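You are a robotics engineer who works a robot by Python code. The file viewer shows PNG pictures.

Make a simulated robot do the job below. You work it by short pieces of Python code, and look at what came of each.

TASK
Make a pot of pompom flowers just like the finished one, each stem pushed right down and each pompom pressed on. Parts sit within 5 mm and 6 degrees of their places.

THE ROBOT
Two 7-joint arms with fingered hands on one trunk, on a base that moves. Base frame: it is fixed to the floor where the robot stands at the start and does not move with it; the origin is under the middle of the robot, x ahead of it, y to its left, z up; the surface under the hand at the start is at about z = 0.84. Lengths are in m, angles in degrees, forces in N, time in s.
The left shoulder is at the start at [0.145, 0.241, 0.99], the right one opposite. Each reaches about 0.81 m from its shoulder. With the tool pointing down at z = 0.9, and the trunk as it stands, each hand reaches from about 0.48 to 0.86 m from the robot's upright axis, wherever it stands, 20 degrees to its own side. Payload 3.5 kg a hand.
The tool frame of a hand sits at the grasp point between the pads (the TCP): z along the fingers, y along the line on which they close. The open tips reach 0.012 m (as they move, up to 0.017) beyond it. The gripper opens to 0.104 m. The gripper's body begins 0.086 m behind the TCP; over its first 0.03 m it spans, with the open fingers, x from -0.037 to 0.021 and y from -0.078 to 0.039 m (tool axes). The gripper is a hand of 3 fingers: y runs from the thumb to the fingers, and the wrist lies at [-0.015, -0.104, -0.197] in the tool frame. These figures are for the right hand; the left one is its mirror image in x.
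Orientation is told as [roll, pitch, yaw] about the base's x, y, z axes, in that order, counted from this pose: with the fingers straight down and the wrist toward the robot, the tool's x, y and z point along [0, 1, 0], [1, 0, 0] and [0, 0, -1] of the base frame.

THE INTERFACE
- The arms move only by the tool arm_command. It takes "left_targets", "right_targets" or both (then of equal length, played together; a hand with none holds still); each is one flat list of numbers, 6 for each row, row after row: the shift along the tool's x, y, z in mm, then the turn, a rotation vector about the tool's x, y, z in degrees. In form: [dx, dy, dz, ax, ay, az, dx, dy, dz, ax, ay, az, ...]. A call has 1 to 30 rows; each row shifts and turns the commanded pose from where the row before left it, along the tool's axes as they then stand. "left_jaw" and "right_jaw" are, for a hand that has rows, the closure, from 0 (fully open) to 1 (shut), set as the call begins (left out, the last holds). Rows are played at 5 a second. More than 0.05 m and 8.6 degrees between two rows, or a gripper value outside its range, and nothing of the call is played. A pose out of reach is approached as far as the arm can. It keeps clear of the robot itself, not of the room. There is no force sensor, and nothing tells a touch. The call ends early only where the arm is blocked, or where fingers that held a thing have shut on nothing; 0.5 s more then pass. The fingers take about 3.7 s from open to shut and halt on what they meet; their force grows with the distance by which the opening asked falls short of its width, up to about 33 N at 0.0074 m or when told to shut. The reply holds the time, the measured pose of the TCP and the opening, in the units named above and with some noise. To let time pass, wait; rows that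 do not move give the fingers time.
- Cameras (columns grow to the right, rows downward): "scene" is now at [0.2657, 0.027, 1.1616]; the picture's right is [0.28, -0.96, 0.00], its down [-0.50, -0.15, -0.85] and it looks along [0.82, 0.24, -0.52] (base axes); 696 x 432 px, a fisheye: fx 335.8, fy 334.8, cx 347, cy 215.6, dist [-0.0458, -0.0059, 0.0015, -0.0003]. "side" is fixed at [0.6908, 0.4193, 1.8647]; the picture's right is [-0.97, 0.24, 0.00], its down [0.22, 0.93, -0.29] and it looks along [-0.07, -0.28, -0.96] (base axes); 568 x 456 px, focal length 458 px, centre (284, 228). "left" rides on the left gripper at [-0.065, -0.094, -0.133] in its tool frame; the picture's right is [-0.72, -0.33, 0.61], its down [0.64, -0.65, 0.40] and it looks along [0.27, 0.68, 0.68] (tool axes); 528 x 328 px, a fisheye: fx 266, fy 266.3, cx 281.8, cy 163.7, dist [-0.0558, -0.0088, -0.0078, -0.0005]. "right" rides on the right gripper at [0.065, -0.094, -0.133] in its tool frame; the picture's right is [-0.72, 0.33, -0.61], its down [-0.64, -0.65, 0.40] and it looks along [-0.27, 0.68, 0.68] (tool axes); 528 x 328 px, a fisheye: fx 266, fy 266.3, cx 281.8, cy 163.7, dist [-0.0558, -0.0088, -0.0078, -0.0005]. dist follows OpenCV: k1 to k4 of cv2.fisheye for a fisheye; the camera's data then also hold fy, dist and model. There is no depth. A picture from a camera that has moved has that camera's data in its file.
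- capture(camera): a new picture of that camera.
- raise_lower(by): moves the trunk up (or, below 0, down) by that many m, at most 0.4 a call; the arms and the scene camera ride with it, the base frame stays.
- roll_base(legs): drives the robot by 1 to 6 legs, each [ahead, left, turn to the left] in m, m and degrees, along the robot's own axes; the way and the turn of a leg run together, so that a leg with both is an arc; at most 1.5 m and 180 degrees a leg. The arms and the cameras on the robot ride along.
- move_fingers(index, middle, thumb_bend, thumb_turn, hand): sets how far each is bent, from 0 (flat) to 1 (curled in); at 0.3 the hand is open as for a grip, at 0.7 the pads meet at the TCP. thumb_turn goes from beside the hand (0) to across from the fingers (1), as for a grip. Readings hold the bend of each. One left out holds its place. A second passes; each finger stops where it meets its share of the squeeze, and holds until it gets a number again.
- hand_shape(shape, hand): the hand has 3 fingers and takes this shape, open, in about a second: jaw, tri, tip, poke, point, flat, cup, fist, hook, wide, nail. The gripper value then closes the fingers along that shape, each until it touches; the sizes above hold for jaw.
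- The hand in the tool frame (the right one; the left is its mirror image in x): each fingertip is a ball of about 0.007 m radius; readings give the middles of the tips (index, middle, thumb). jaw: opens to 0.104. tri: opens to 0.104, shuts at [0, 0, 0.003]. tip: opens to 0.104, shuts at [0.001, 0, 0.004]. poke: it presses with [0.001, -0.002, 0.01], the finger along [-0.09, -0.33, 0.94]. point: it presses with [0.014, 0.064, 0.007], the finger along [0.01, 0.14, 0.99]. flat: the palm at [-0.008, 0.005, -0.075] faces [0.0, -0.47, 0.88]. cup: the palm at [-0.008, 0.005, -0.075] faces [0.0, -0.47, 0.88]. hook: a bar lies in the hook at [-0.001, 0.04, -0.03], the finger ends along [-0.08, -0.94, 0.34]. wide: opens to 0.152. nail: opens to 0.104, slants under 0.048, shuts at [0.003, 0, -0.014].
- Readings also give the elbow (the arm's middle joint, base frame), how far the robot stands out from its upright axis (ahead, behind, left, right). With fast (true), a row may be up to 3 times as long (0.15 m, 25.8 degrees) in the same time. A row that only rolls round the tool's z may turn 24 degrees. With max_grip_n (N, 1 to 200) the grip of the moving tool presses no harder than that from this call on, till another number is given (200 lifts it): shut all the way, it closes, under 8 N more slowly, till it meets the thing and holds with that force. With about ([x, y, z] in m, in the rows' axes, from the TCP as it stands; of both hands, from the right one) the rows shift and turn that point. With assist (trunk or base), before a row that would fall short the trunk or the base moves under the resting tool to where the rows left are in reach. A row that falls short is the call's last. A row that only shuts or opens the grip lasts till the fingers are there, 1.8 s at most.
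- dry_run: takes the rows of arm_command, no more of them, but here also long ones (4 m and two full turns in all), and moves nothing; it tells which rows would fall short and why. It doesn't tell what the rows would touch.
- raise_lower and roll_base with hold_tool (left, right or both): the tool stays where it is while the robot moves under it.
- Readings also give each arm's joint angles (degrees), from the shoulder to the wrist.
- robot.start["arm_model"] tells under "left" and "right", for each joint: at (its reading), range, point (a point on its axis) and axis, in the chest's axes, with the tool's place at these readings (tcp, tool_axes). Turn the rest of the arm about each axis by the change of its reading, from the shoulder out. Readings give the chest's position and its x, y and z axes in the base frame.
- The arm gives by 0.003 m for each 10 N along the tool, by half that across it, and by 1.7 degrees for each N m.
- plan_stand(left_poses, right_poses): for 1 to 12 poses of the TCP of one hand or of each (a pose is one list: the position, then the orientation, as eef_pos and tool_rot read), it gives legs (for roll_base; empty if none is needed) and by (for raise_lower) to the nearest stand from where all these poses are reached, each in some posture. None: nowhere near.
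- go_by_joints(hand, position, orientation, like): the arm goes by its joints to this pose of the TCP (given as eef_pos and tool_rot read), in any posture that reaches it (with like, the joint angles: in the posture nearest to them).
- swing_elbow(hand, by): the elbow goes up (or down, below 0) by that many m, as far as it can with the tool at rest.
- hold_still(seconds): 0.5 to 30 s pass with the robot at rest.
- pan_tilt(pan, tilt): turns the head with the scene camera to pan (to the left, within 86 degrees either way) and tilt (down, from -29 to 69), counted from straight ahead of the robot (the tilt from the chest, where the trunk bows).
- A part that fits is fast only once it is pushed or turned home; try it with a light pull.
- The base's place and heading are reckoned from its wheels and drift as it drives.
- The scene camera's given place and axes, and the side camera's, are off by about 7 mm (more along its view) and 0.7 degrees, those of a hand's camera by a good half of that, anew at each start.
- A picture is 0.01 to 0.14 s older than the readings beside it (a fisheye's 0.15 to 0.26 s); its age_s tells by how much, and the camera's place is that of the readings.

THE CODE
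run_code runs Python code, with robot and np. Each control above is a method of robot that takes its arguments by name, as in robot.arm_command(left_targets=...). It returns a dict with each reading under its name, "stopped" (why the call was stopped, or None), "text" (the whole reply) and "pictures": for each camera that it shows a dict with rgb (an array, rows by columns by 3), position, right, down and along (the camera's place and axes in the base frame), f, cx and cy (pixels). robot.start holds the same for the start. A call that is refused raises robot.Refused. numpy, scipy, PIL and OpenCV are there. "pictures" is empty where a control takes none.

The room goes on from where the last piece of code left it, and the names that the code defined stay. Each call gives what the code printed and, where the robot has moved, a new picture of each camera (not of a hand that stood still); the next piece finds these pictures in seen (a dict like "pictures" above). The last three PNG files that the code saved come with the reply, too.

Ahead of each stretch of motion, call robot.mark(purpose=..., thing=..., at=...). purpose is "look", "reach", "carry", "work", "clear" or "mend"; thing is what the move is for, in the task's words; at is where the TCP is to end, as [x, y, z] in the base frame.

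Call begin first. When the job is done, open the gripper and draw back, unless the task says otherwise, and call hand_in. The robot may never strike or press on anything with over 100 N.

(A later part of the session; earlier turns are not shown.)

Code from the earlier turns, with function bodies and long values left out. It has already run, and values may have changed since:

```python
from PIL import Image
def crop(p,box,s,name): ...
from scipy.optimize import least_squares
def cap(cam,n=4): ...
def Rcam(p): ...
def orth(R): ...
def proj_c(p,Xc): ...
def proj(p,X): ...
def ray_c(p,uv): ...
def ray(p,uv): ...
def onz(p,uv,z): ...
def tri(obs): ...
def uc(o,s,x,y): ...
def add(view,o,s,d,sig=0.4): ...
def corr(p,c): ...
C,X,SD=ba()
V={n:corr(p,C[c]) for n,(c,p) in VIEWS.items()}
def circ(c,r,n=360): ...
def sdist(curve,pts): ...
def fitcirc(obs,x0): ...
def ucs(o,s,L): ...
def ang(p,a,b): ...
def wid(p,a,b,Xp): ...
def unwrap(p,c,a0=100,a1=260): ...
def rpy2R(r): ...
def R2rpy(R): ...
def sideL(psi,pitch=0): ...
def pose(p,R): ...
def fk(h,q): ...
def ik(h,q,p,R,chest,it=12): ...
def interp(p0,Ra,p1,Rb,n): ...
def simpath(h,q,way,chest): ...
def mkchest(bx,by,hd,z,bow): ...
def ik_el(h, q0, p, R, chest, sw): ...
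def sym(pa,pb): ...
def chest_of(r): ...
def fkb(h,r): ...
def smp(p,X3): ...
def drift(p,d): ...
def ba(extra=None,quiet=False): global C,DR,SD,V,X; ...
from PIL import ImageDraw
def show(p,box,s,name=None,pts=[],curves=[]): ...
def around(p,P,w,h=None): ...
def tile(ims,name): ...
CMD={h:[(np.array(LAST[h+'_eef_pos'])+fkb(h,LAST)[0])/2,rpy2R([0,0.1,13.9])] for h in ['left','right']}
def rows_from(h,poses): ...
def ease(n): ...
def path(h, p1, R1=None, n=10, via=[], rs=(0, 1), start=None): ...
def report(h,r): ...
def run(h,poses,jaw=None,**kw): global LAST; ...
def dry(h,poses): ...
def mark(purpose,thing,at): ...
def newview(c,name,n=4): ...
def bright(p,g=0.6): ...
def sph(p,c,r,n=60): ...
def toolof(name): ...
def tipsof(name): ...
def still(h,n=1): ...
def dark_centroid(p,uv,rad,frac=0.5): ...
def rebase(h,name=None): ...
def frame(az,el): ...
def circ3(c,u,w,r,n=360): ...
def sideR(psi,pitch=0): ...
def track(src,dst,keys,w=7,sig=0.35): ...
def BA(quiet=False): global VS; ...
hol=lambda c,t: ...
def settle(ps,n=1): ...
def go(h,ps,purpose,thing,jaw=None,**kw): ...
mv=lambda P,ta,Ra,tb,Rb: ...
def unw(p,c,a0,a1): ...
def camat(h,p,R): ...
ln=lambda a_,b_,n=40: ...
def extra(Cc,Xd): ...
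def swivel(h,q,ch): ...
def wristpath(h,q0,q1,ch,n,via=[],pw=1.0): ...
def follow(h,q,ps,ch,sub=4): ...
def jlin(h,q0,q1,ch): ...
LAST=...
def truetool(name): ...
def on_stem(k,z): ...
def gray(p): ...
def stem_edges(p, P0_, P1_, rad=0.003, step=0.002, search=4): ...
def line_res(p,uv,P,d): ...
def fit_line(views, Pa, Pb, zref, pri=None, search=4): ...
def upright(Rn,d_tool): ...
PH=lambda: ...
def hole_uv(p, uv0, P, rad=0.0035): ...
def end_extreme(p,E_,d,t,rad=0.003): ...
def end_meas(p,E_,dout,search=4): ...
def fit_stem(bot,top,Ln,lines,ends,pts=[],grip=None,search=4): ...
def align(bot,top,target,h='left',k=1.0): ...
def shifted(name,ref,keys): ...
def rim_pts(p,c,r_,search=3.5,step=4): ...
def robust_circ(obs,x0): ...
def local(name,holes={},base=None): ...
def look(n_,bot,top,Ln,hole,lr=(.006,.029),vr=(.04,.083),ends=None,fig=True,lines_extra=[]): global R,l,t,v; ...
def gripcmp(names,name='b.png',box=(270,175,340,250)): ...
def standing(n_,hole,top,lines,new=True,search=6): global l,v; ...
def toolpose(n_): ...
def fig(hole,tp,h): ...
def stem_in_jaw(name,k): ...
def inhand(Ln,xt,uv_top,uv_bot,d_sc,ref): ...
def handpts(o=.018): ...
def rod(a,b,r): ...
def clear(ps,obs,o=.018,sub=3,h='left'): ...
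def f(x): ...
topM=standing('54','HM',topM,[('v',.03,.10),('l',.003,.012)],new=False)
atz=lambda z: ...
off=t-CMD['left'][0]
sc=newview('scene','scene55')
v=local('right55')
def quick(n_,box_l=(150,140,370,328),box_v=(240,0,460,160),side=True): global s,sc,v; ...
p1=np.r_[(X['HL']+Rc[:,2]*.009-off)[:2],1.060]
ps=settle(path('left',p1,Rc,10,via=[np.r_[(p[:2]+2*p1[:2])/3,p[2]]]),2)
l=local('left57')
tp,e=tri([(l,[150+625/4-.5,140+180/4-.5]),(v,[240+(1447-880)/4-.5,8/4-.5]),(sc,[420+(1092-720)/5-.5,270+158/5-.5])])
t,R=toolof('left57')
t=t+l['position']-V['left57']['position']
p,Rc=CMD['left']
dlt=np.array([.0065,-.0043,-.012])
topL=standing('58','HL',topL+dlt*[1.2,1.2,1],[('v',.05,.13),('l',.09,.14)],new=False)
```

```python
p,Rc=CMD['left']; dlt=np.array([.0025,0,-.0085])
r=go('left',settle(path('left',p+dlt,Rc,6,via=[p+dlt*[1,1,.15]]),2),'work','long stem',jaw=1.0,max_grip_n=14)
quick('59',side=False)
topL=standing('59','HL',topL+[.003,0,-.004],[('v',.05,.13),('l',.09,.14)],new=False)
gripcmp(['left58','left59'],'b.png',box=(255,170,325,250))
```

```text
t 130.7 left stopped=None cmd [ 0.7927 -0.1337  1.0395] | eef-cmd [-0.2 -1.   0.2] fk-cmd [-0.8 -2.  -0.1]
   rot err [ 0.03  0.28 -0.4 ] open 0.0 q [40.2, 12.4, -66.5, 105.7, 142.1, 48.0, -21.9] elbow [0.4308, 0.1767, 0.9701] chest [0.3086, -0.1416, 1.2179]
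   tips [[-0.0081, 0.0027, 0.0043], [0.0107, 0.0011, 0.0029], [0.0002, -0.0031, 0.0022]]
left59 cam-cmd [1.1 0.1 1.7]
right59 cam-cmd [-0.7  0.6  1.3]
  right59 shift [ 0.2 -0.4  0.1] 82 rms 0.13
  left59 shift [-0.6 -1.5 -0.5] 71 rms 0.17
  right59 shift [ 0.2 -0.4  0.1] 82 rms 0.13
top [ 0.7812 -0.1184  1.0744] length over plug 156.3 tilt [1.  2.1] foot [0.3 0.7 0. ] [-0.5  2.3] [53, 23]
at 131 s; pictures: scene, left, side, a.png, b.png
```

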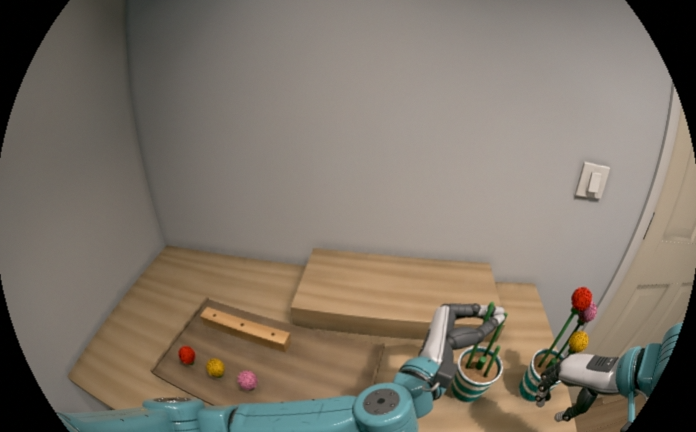

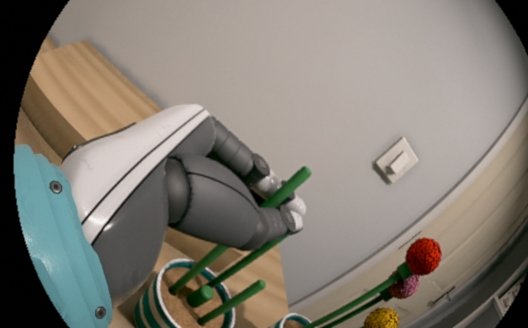

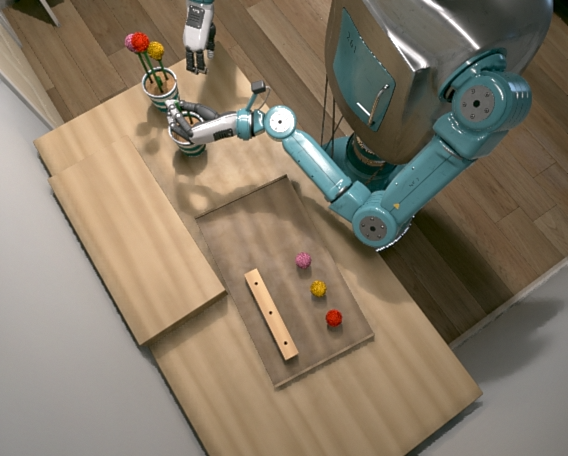

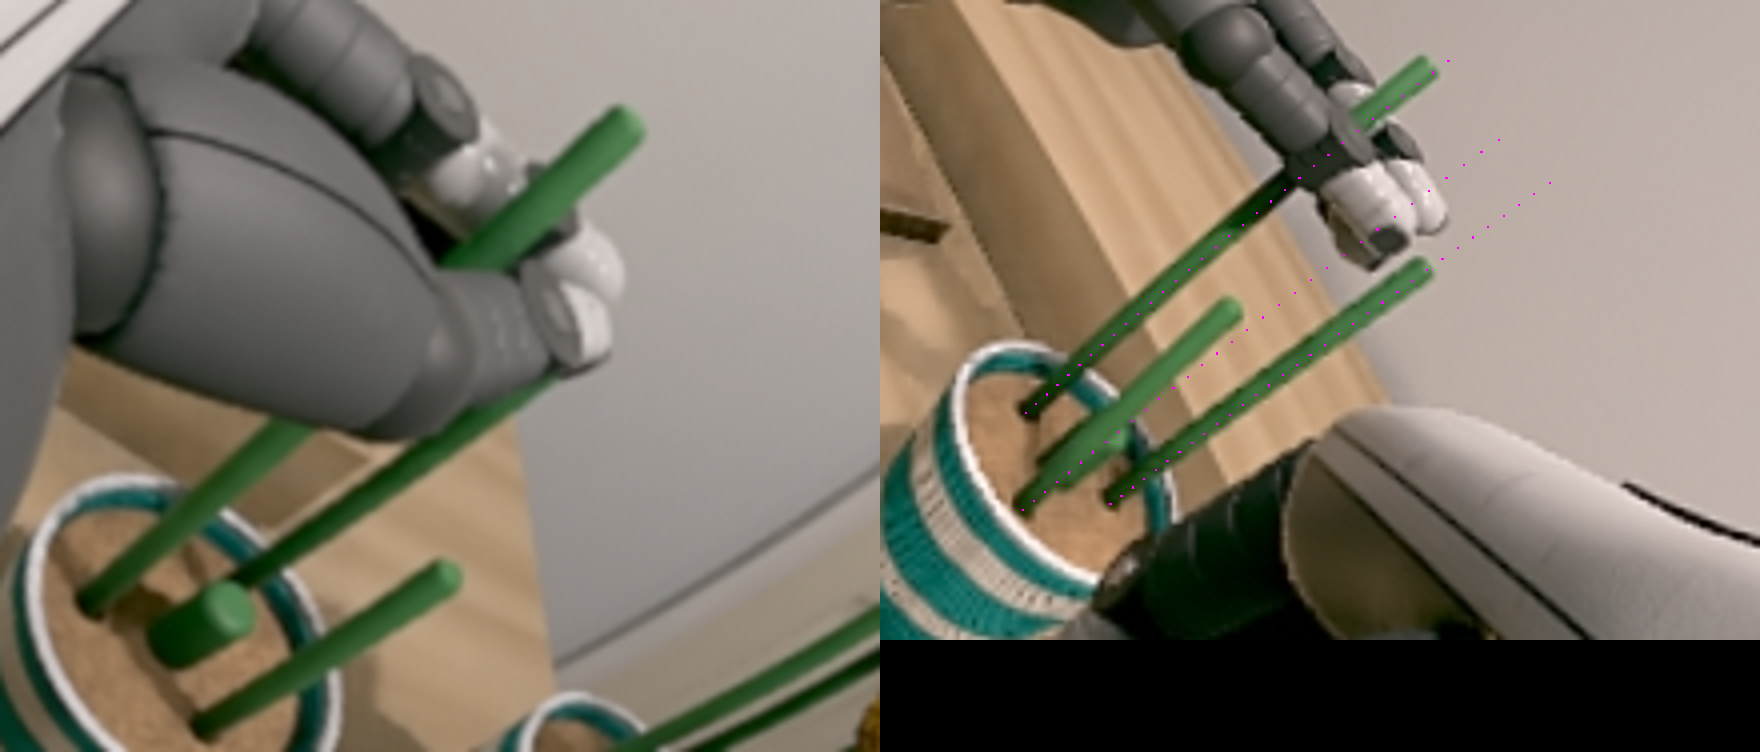

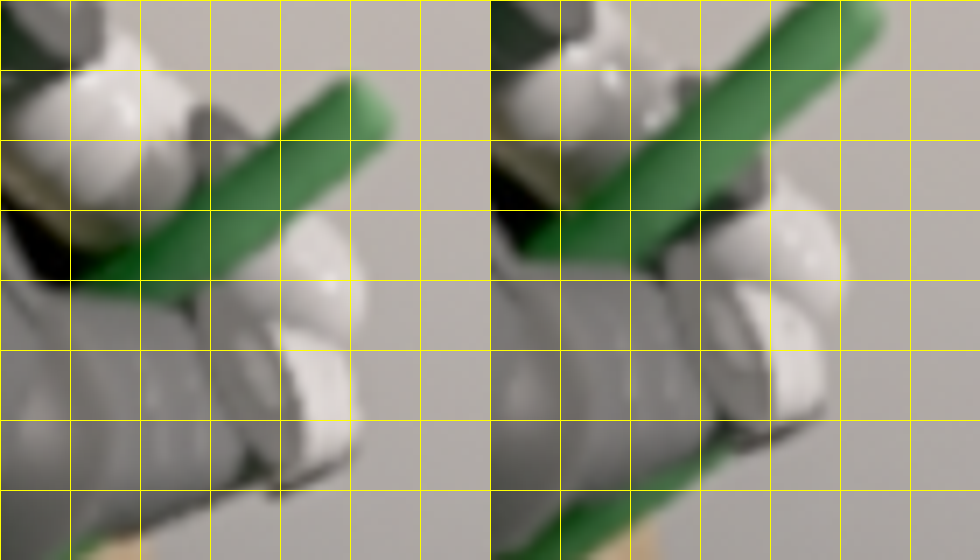

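```python
ch=(np.array(LAST['chest position']),np.array(LAST['chest axes']).T); print(ch)
q=np.array(LAST['left_joint angles']); p,Rc=CMD['left']
pu=p+[-.01,.01,.085]; q0=follow('left',q,[(pu,Rc)],ch,8)[-1,:7]; print(q0.round(0))
for psi in (-110,-130):
  for pit in (90,100):
    for sw in (-40,-20,0):
        R1=sideL(psi,pit); q1,e,pts,mg=ik_el('left',np.array([65,15,-52,88,42,-82,2.]),[.781,-.118,1.115],R1,ch,sw)
        print(psi,pit,sw,q1.round(0),'%.3f'%e,'elbow',pts[3].round(2),'wrist',pts[5].round(2),'margin %.0f'%mg,end=' '); P=jlin('left',q0,q1,ch)
print(P.round(3))
```

```text
(array([ 0.3086, -0.1416,  1.2179]), array([[ 0.964 , -0.2401,  0.1144],
       [ 0.2384,  0.9707,  0.0283],
       [-0.1179,  0.    ,  0.993 ]]))
[ 48.  14. -64. 117. 156.  60. -32.]
-110 90 -40 [ 82.  -3. -52.  87.  44. -98.  35.] 0.000 elbow [0.57 0.13 1.15] wrist [ 0.69 -0.07  1.31] margin 17 dev 0.223
-110 90 -20 [ 93.   3. -67.  87.  58. -86.  44.] 0.000 elbow [0.57 0.16 1.21] wrist [ 0.69 -0.07  1.31] margin 26 dev 0.221
-110 90 0 [106.   7. -83.  87.  71. -74.  50.] 0.000 elbow [0.56 0.18 1.27] wrist [ 0.69 -0.07  1.31] margin 30 dev 0.222
-110 100 -40 [  82.   -8.  -53.   87.   35. -103.   30.] 0.000 elbow [0.57 0.1  1.16] wrist [ 0.68 -0.1   1.31] margin 12 dev 0.234
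-110 100 -20 [ 93.  -1. -67.  87.  50. -94.  41.] 0.000 elbow [0.57 0.14 1.21] wrist [ 0.68 -0.1   1.31] margin 21 dev 0.235
-110 100 0 [106.   2. -82.  87.  64. -82.  48.] 0.000 elbow [0.56 0.15 1.27] wrist [ 0.68 -0.1   1.31] margin 25 dev 0.24
-130 90 -40 [ 83.  -1. -51.  84.  57. -90.  14.] 0.000 elbow [0.56 0.14 1.16] wrist [ 0.71 -0.04  1.31] margin 22 dev 0.203
-130 90 -20 [ 93.   6. -67.  84.  71. -78.  20.] 0.000 elbow [0.56 0.17 1.21] wrist [ 0.71 -0.04  1.31] margin 29 dev 0.196
-130 90 0 [106.   9. -84.  84.  84. -64.  24.] 0.000 elbow [0.55 0.19 1.27] wrist [ 0.71 -0.04  1.31] margin 32 dev 0.194
-130 100 -40 [ 82.  -3. -52.  87.  47. -94.  13.] 0.000 elbow [0.56 0.13 1.15] wrist [ 0.69 -0.07  1.31] margin 20 dev 0.219
-130 100 -20 [ 93.   4. -67.  87.  61. -83.  21.] 0.000 elbow [0.57 0.16 1.21] wrist [ 0.69 -0.07  1.31] margin 27 dev 0.216
-130 100 0 [106.   7. -83.  87.  73. -70.  27.] 0.000 elbow [0.56 0.18 1.27] wrist [ 0.69 -0.07  1.31] margin 30 dev 0.216
[[ 0.783 -0.124  1.124  0.461  0.191  1.   ]
 [ 0.774 -0.156  1.187  0.482  0.192  1.021]
 [ 0.749 -0.193  1.231  0.5    0.193  1.043]
 [ 0.717 -0.23   1.251  0.517  0.193  1.068]
 [ 0.686 -0.26   1.245  0.531  0.193  1.094]
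 [ 0.666 -0.279  1.22   0.542  0.192  1.121]
 [ 0.662 -0.282  1.182  0.551  0.19   1.15 ]
 [ 0.676 -0.266  1.143  0.557  0.188  1.179]
 [ 0.705 -0.232  1.113  0.56   0.185  1.208]
 [ 0.743 -0.181  1.102  0.56   0.182  1.237]
 [ 0.781 -0.118  1.115  0.558  0.177  1.267]]
at 131 s; pictures: none, as the robot has not moved
```

```python
p,Rc=CMD['left']; dlt=np.array([-.0030,-.0048,0])
r=go('left',settle(path('left',p+dlt,Rc,2),1),'work','long stem')
topL=standing('60','HL',topL+dlt*1.28,[('v',.05,.13),('l',.09,.14)])
r=go('left',still('left',1),'clear','long stem',jaw=0.88)
topL=standing('61','HL',topL,[('v',.05,.13),('l',.09,.14)])
quick('61',side=False)
```

```text
t 131.8 left stopped=None cmd [ 0.7897 -0.1385  1.0395] | eef-cmd [-0.7 -1.   1. ] fk-cmd [-0.7 -1.6  0.2]
   rot err [ 0.03  0.28 -0.4 ] open 0.0 q [39.9, 11.8, -66.8, 105.9, 141.7, 48.7, -22.2] elbow [0.4313, 0.1737, 0.9695] chest [0.3086, -0.1416, 1.2179]
   tips [[-0.0063, 0.0003, 0.0041], [0.0116, 0.002, 0.0039], [0.0027, -0.0044, 0.0024]]
left60 cam-cmd [-0.7  0.6  2.2]
right60 cam-cmd [-0.7  0.6  1.3]
  left60 shift [ 1.4 -1.6 -1. ] 75 rms 0.16
  right60 shift [ 0.2 -0.5  0.1] 81 rms 0.14
top [ 0.7705 -0.1203  1.0734] length over plug 155.5 tilt [-2.9  1.5] foot [0.3 0.5 0. ] [-0.5  1.5] [53, 22]
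t 133.7 left stopped=None cmd [ 0.7897 -0.1385  1.0395] | eef-cmd [-0.6 -0.9  1. ] fk-cmd [-0.7 -1.6  0.2]
   rot err [ 0.09  0.2  -0.4 ] open 0.0126 q [39.9, 11.8, -66.8, 105.9, 141.7, 48.7, -22.2] elbow [0.4313, 0.1737, 0.9695] chest [0.3086, -0.1416, 1.2179]
   tips [[-0.006, 0.0125, 0.0037], [0.0104, 0.0129, 0.0046], [0.0004, -0.0141, 0.003]]
left61 cam-cmd [-0.7  0.6  2.2]
right61 cam-cmd [-0.7  0.6  1.3]
  left61 shift [ 1.4 -1.6 -1. ] 76 rms 0.13
  right61 shift [ 0.2 -0.4  0.1] 79 rms 0.13
top [ 0.7687 -0.1235  1.0738] length over plug 155.9 tilt [-3.5  0.4] foot [0.1 0.3 0. ] [-0.  0.] [53, 23]
left61 cam-cmd [-0.7  0.6  2.2]
right61 cam-cmd [-0.7  0.6  1.3]
  right61 shift [ 0.2 -0.5  0.1] 79 rms 0.13
at 134 s; pictures: scene, left, side, a.png
```

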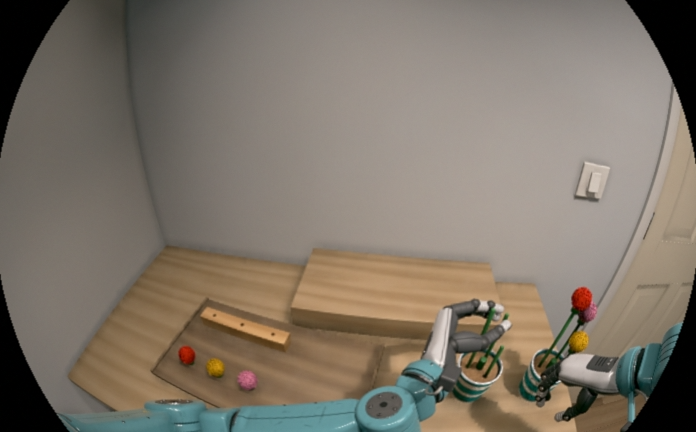

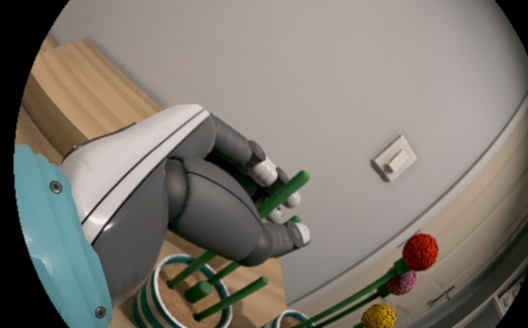

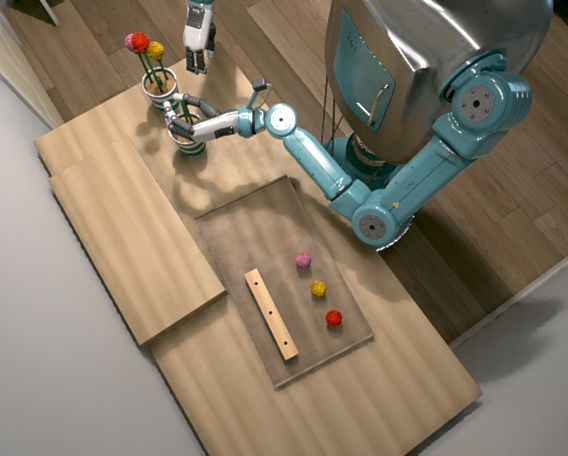

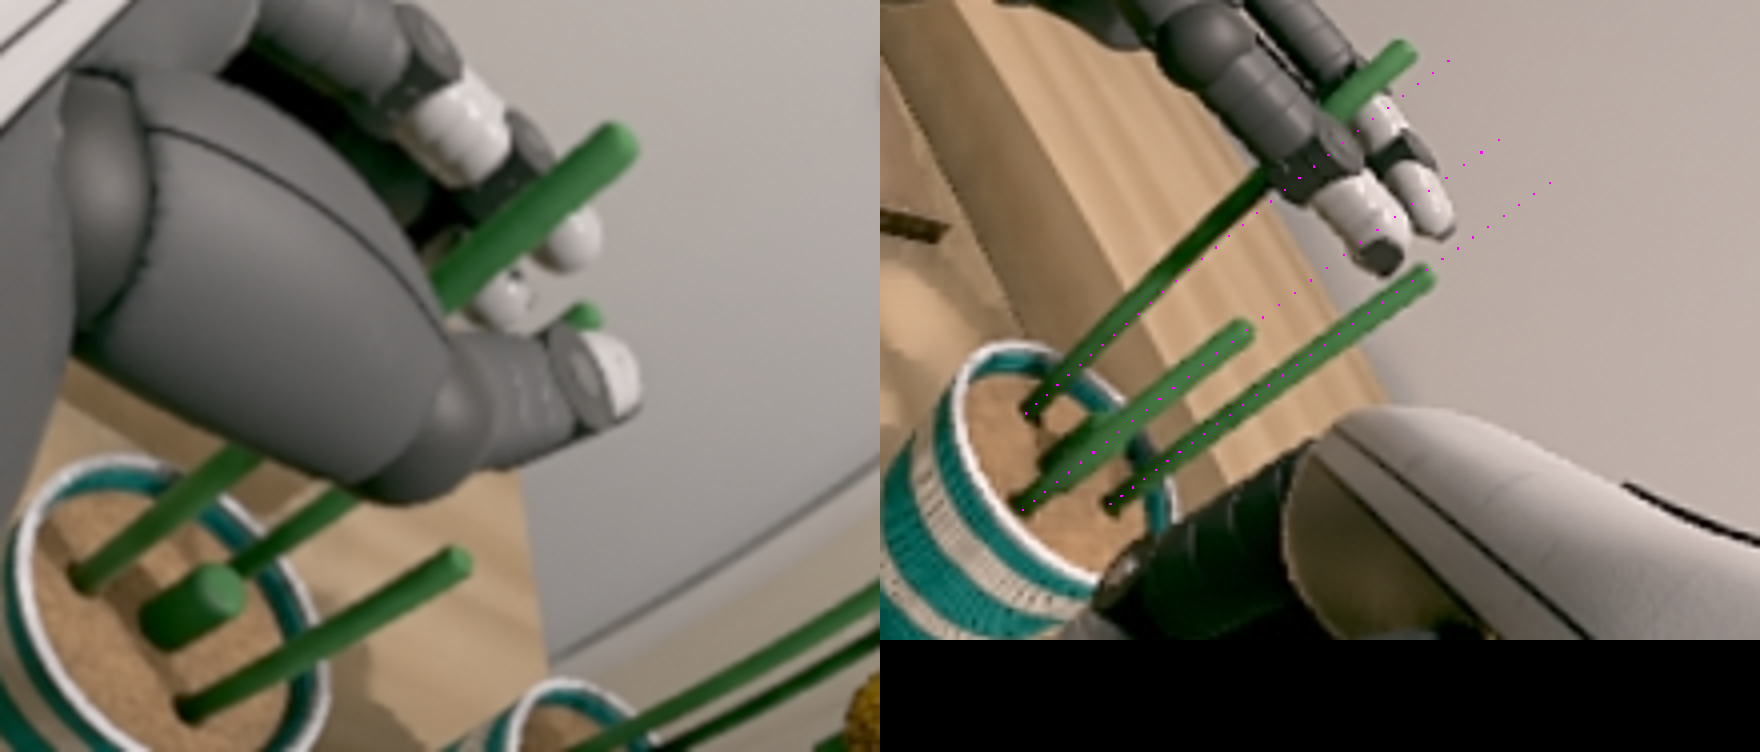

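```python
l=local('left61')
tp,e=tri([(l,[150+458/4-.5,140+562/4-.5]),(v,[240+(1246-880)/4-.5,329/4-.5])]); print(tp,e)
topS=standing('61','HS',tp,[('v',.005,.04),('l',.005,.07)],new=False)
topM=standing('61','HM',topM,[('v',.005,.10),('l',.07,.10)],new=False)
names=['right47','right52','right53','right54','right55','right56','right57','right58','right59','right60','right61']
ims=[show(bright(V[k],.8),(300,55,390,110),4,curves=[np.array([proj(v,P)[0] for P in []]).reshape(0,3)][:0]) for k in names]
for im in ims:
    d=ImageDraw.Draw(im); d.line([120,0,120,220],fill=(255,255,0)); d.line([300,0,300,220],fill=(255,255,0)); d.line([0,100,360,100],fill=(255,255,0)); d.line([0,50,360,50],fill=(255,255,0))
o=Image.new('RGB',(360*4,220*3))
for i,im in enumerate(ims): o.paste(im,(360*(i%4),220*(i//4)))
o.save('a.png')
```

```text
left61 shift [ 1.4 -1.6 -0.9] 77 rms 0.14
[ 0.77073888 -0.160959    1.002921  ] [array([ 0.14, -0.13]), array([-0.24,  0.06])]
  left61 shift [ 1.4 -1.6 -0.9] 77 rms 0.14
  right61 shift [ 0.2 -0.5  0.1] 79 rms 0.13
top [ 0.7707 -0.1609  1.0039] length over plug 85.7 tilt [-0.2 -0.1] foot [-0.4  0.2  0. ] [-0.1  0.1] [22, 33]
  left61 shift [ 1.4 -1.6 -0.9] 77 rms 0.14
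  right61 shift [ 0.2 -0.5  0.1] 79 rms 0.13
top [ 0.8043 -0.1514  1.0388] length over plug 120.7 tilt [-0.6 -0.9] foot [-0.4 -0.6  0. ] [ 0.1 -0.1] [60, 15]
at 134 s; pictures: a.png
```

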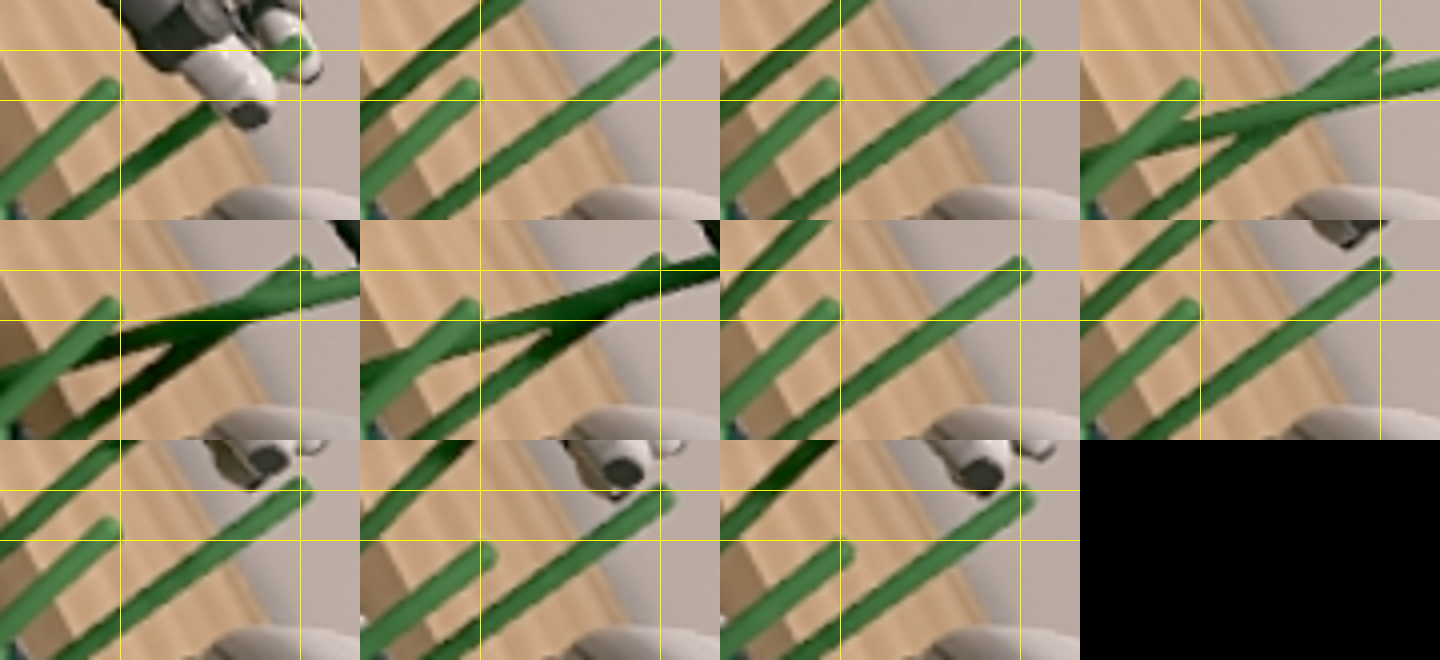

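```python
MT=np.array([.0108,.0129,.0040])
p,Rc=CMD['left']; RP=sideL(-50,5)
def over(top,Rn,gap,back=.0015): return np.array(top)+[0,0,.007+gap]-Rn@(MT-[0,-back*.4,back])-off
off=np.array([.0003,-.0020,.0012])
p1=over(topL,RP,.005)
ps=settle(path('left',p1,RP,10,via=[p+[0,0,.05],p+[0,0,.085],p1+[0,0,.02]],rs=(.3,1)),1)
print(np.array([a for a,b in ps]).round(4)); print(clear(ps,rod(X['HL'],topL-[0,0,.002],.003),o=.0135))
print(follow('left',np.array(LAST['left_joint angles']),ps[1::2],ch).round(0))
r=go('left',ps,'reach','long stem')
def press_view(n_,hole,top,lines,prev=None):
    global t,R
    top=np.array(top,float); newview('left','left'+n_); newview('right','right'+n_)
    global l,v
    l,v=local('left'+n_),local('right'+n_); cam={'l':l,'v':v}; b=X[hole].copy()
    for it in range(2):
        d=(top-b)/np.linalg.norm(top-b); sr=6 if it==0 else 2.5
        D=[(cam[c],stem_edges(cam[c],top-d*a_,top-d*b_,step=.0015,search=sr)) for c,a_,b_ in lines]; t0=top.copy()
        def f(x):
            bb=np.r_[x[2:],X[hole][2]]; dd=np.r_[x[:2],t0[2]]-bb; dd/=np.linalg.norm(dd)
            return np.concatenate([line_res(q,e[:,:2],bb,dd)/(.2*np.sqrt(max(len(e)/4,1))) for q,e in D if len(e)]+[(x[2:]-X[hole][:2])/.0005,(x[:2]-t0[:2])/.005])
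        so=least_squares(f,np.r_[top[:2],b[:2]],x_scale=.001,loss='soft_l1'); top=np.r_[so.x[:2],t0[2]]; b=np.r_[so.x[2:],X[hole][2]]
    t,R=toolof('left'+n_); t=t+l['position']-V['left'+n_]['position']
    print('top',top.round(4),'tilt',np.degrees((top-b)[:2]/(top-b)[2]).round(1),'foot',((b-X[hole])*1e3).round(1),[len(e) for _,e in D],'top rel. middle tip (tool)',(((top-t)@R-MT)*1e3).round(1),'hand-cmd',((t-CMD['left'][0])*1e3).round(1))
    T=t+np.array(LAST['left_fingertips'])@R.T; s=newview('side','side'+n_); sc=newview('scene','scene'+n_)
    tile([show(bright(v,.7),around(v,top,30),11,curves=[sph(v,c,.007,40) for c in T]+[circ(top,.003,12),ln(b,top,50)]),show(bright(l,.7),around(l,top,41),8,curves=[sph(l,c,.007,40) for c in T]+[circ(top,.003,12),ln(b,top,50)]),show(bright(sc,.7),around(sc,top,22,30),11)],'a.png')
    return top
topL=press_view('62','HL',topL,[('v',.01,.13),('l',.07,.14)])
```

```text
[[ 0.7897 -0.1385  1.0439]
 [ 0.7896 -0.1385  1.052 ]
 [ 0.7894 -0.1385  1.063 ]
 [ 0.7887 -0.1383  1.0762]
 [ 0.7866 -0.1376  1.0905]
 [ 0.7814 -0.1361  1.1038]
 [ 0.7711 -0.1331  1.1107]
 [ 0.7616 -0.1303  1.1067]
 [ 0.7576 -0.1292  1.1   ]
 [ 0.757  -0.129   1.0956]
 [ 0.757  -0.129   1.0956]]
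[11 11 11 11 12 16 18 13  6  2  2]
[[ 41.  12. -66. 107. 143.  50. -24.   0.  43.  17.  97.]
 [ 44.  12. -66. 110. 148.  54. -27.   0.  45.  18.  98.]
 [ 47.  12. -65. 116. 155.  60. -33.   0.  46.  18.  99.]
 [ 47.  14. -66. 121. 157.  64. -35.   0.  45.  19.  99.]
 [ 46.  15. -67. 121. 156.  64. -35.   0.  45.  19.  99.]]
t 136.2 left stopped=None cmd [ 0.757  -0.129   1.0956] | eef-cmd [-0.7  0.5  0.8] fk-cmd [-0.6 -0.5  0.2]
   rot err [ 0.12 -0.29 -0.2 ] open 0.0119 q [46.3, 14.8, -67.2, 121.4, 156.3, 64.5, -34.7] elbow [0.449, 0.1968, 0.9916] chest [0.3082, -0.1412, 1.2166]
   tips [[-0.006, 0.0125, 0.0037], [0.0104, 0.0129, 0.0046], [0.0004, -0.0141, 0.003]]
left62 cam-cmd [-1.   0.1  0.2]
right62 cam-cmd [-0.7  0.6  1.3]
  left62 shift [ 1.9 -1.2 -0.1] 73 rms 0.12
  right62 shift [ 0.2 -0.4  0.2] 83 rms 0.13
top [ 0.7693 -0.1225  1.0738] tilt [-3.2  0.8] foot [0.1 0.2 0. ] [80, 33] top rel. middle tip (tool) [11.5  1.1 -1.3] hand-cmd [ 1.  -1.8  0.7]
at 136 s; pictures: scene, left, side, a.png
```

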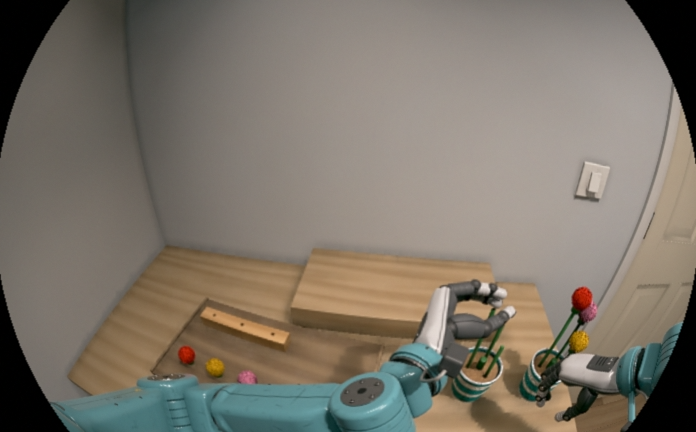

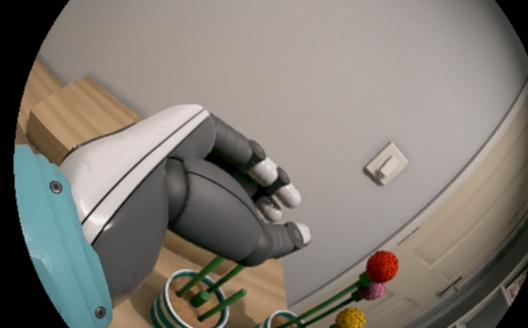

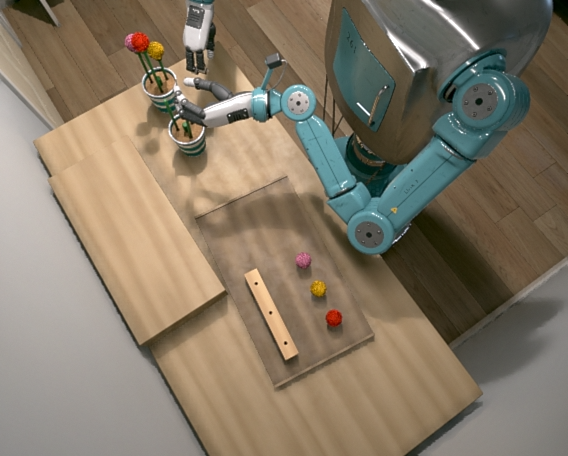

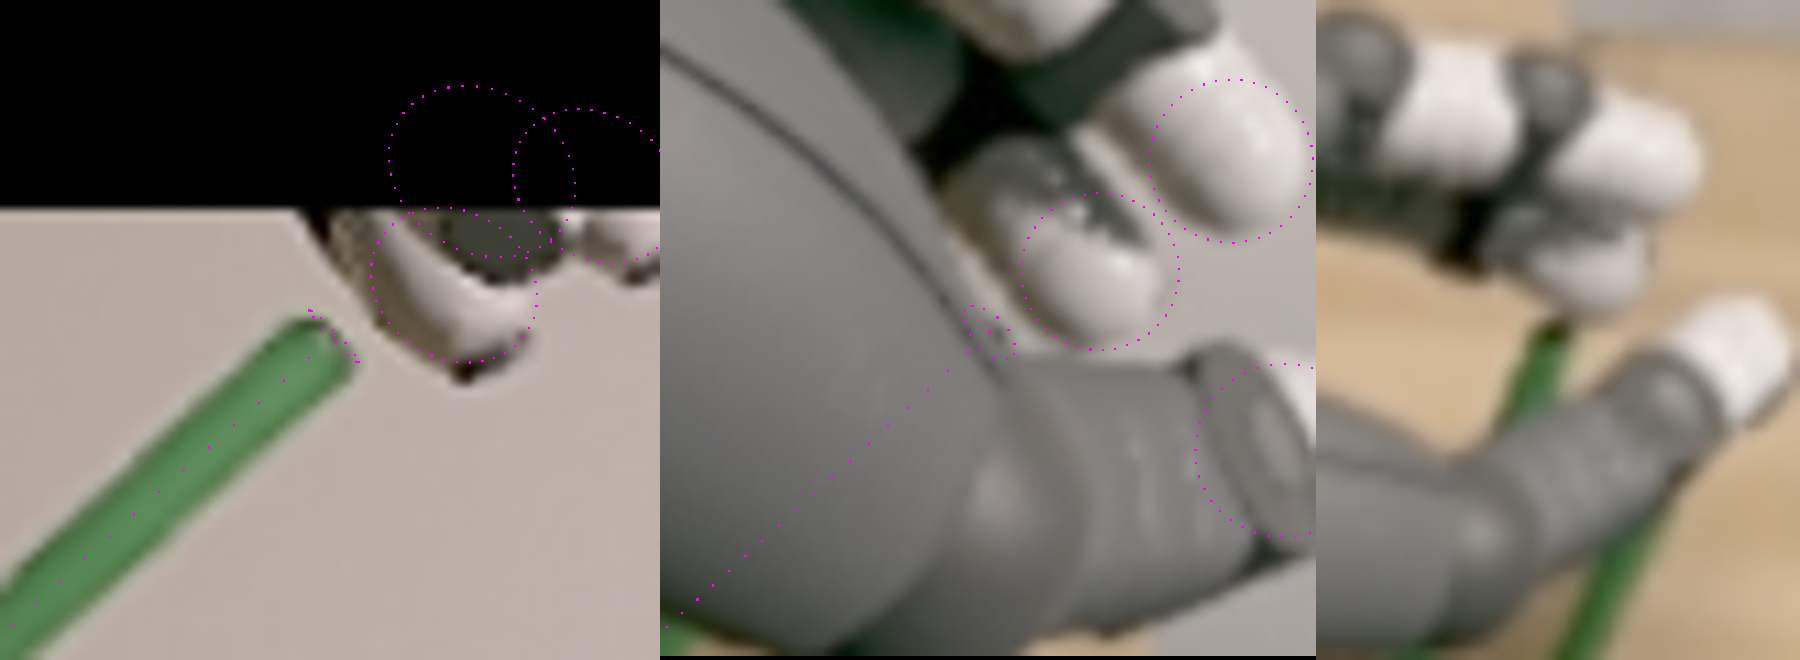

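```python
p,Rc=CMD['left']; pa=p+[0,0,-.0052]; pb=pa+[.0080,-.0022,-.0008]
ps=path('left',pa,Rc,3); ps+=settle(path('left',pb,Rc,4,start=ps[-1]),1)
r=go('left',ps,'work','long stem')
topL=press_view('63','HL',topL+[.007,-.002,0],[('v',.01,.13),('l',.07,.14)])
```

```text
t 138.1 left stopped=None cmd [ 0.765  -0.1312  1.0896] | eef-cmd [ 0.1 -0.6  1.6] fk-cmd [-0.8 -1.   0.8]
   rot err [ 0.05 -0.22 -0.3 ] open 0.0126 q [46.3, 14.2, -67.2, 119.0, 155.7, 62.6, -34.0] elbow [0.4495, 0.1894, 0.9906] chest [0.308, -0.1412, 1.2166]
   tips [[-0.006, 0.0125, 0.0037], [0.0105, 0.0137, 0.003], [0.0004, -0.0141, 0.003]]
left63 cam-cmd [-0.4 -0.  -0. ]
right63 cam-cmd [-0.9  0.6  1.3]
  left63 shift [ 0.9 -1.4  0.2] 70 rms 0.11
  right63 shift [ 0.3 -0.5  0.1] 82 rms 0.13
top [ 0.7762 -0.1242  1.0738] tilt [-1.   0.3] foot [ 1.  -0.1  0. ] [80, 34] top rel. middle tip (tool) [ 6.   0.8 -2.9] hand-cmd [ 0.8 -2.1  1. ]
at 138 s; pictures: scene, left, side, a.png
```

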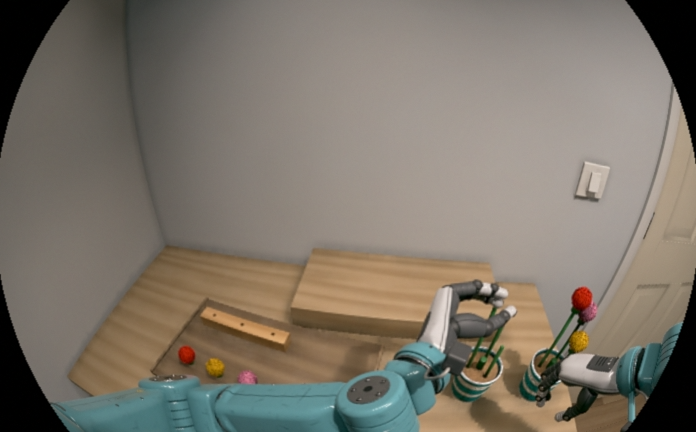

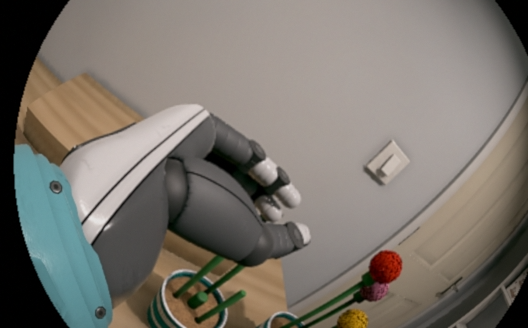

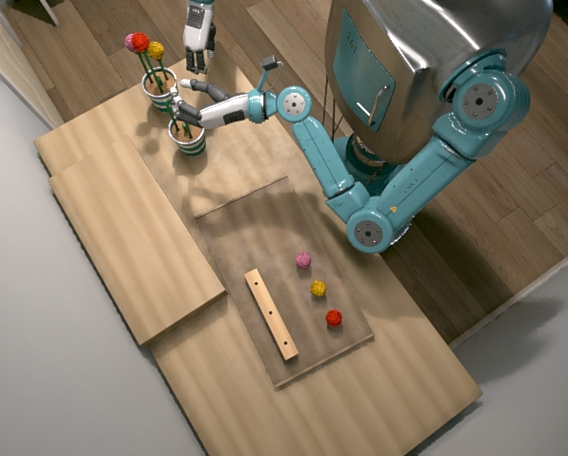

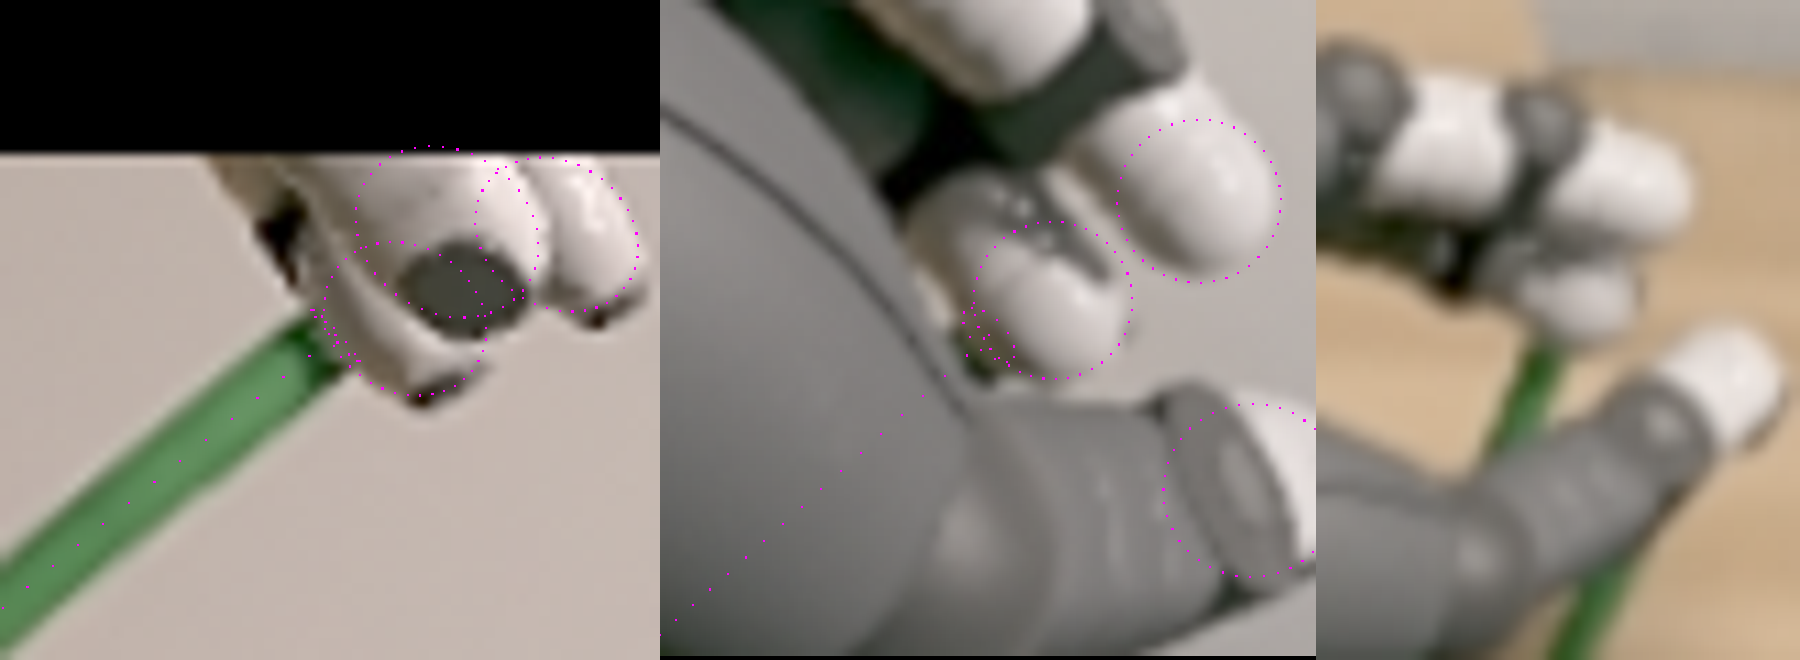

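```python
p,Rc=CMD['left']
r=go('left',settle(path('left',p+[.0012,-.0003,-.005],Rc,4),1),'work','long stem')
topL=press_view('64','HL',topL+[.001,0,0],[('v',.01,.13),('l',.07,.14)])
```

```text
t 139.2 left stopped=None cmd [ 0.7662 -0.1315  1.0846] | eef-cmd [-1.  -1.6  5.9] fk-cmd [-1.  -1.7  6.6]
   rot err [-0.22 -0.83 -0.3 ] open 0.0125 q [46.0, 14.1, -67.3, 118.6, 154.7, 61.9, -33.5] elbow [0.4491, 0.1917, 0.99] chest [0.3086, -0.1413, 1.2175]
   tips [[-0.006, 0.0125, 0.0037], [0.011, 0.0128, 0.0046], [0.0004, -0.0141, 0.003]]
left64 cam-cmd [-2.7  0.1  4. ]
right64 cam-cmd [-1.2  0.5  1.4]
  left64 shift [ 1.6 -1.6 -0.2] 69 rms 0.11
  right64 shift [ 0.2 -0.5  0.2] 82 rms 0.16
top [ 0.7775 -0.1252  1.0738] tilt [-0.6 -0.1] foot [ 1.2 -0.1  0. ] [80, 34] top rel. middle tip (tool) [ 5.8  1.4 -2. ] hand-cmd [-0.3 -2.4  5.8]
at 139 s; pictures: scene, side, a.png
```

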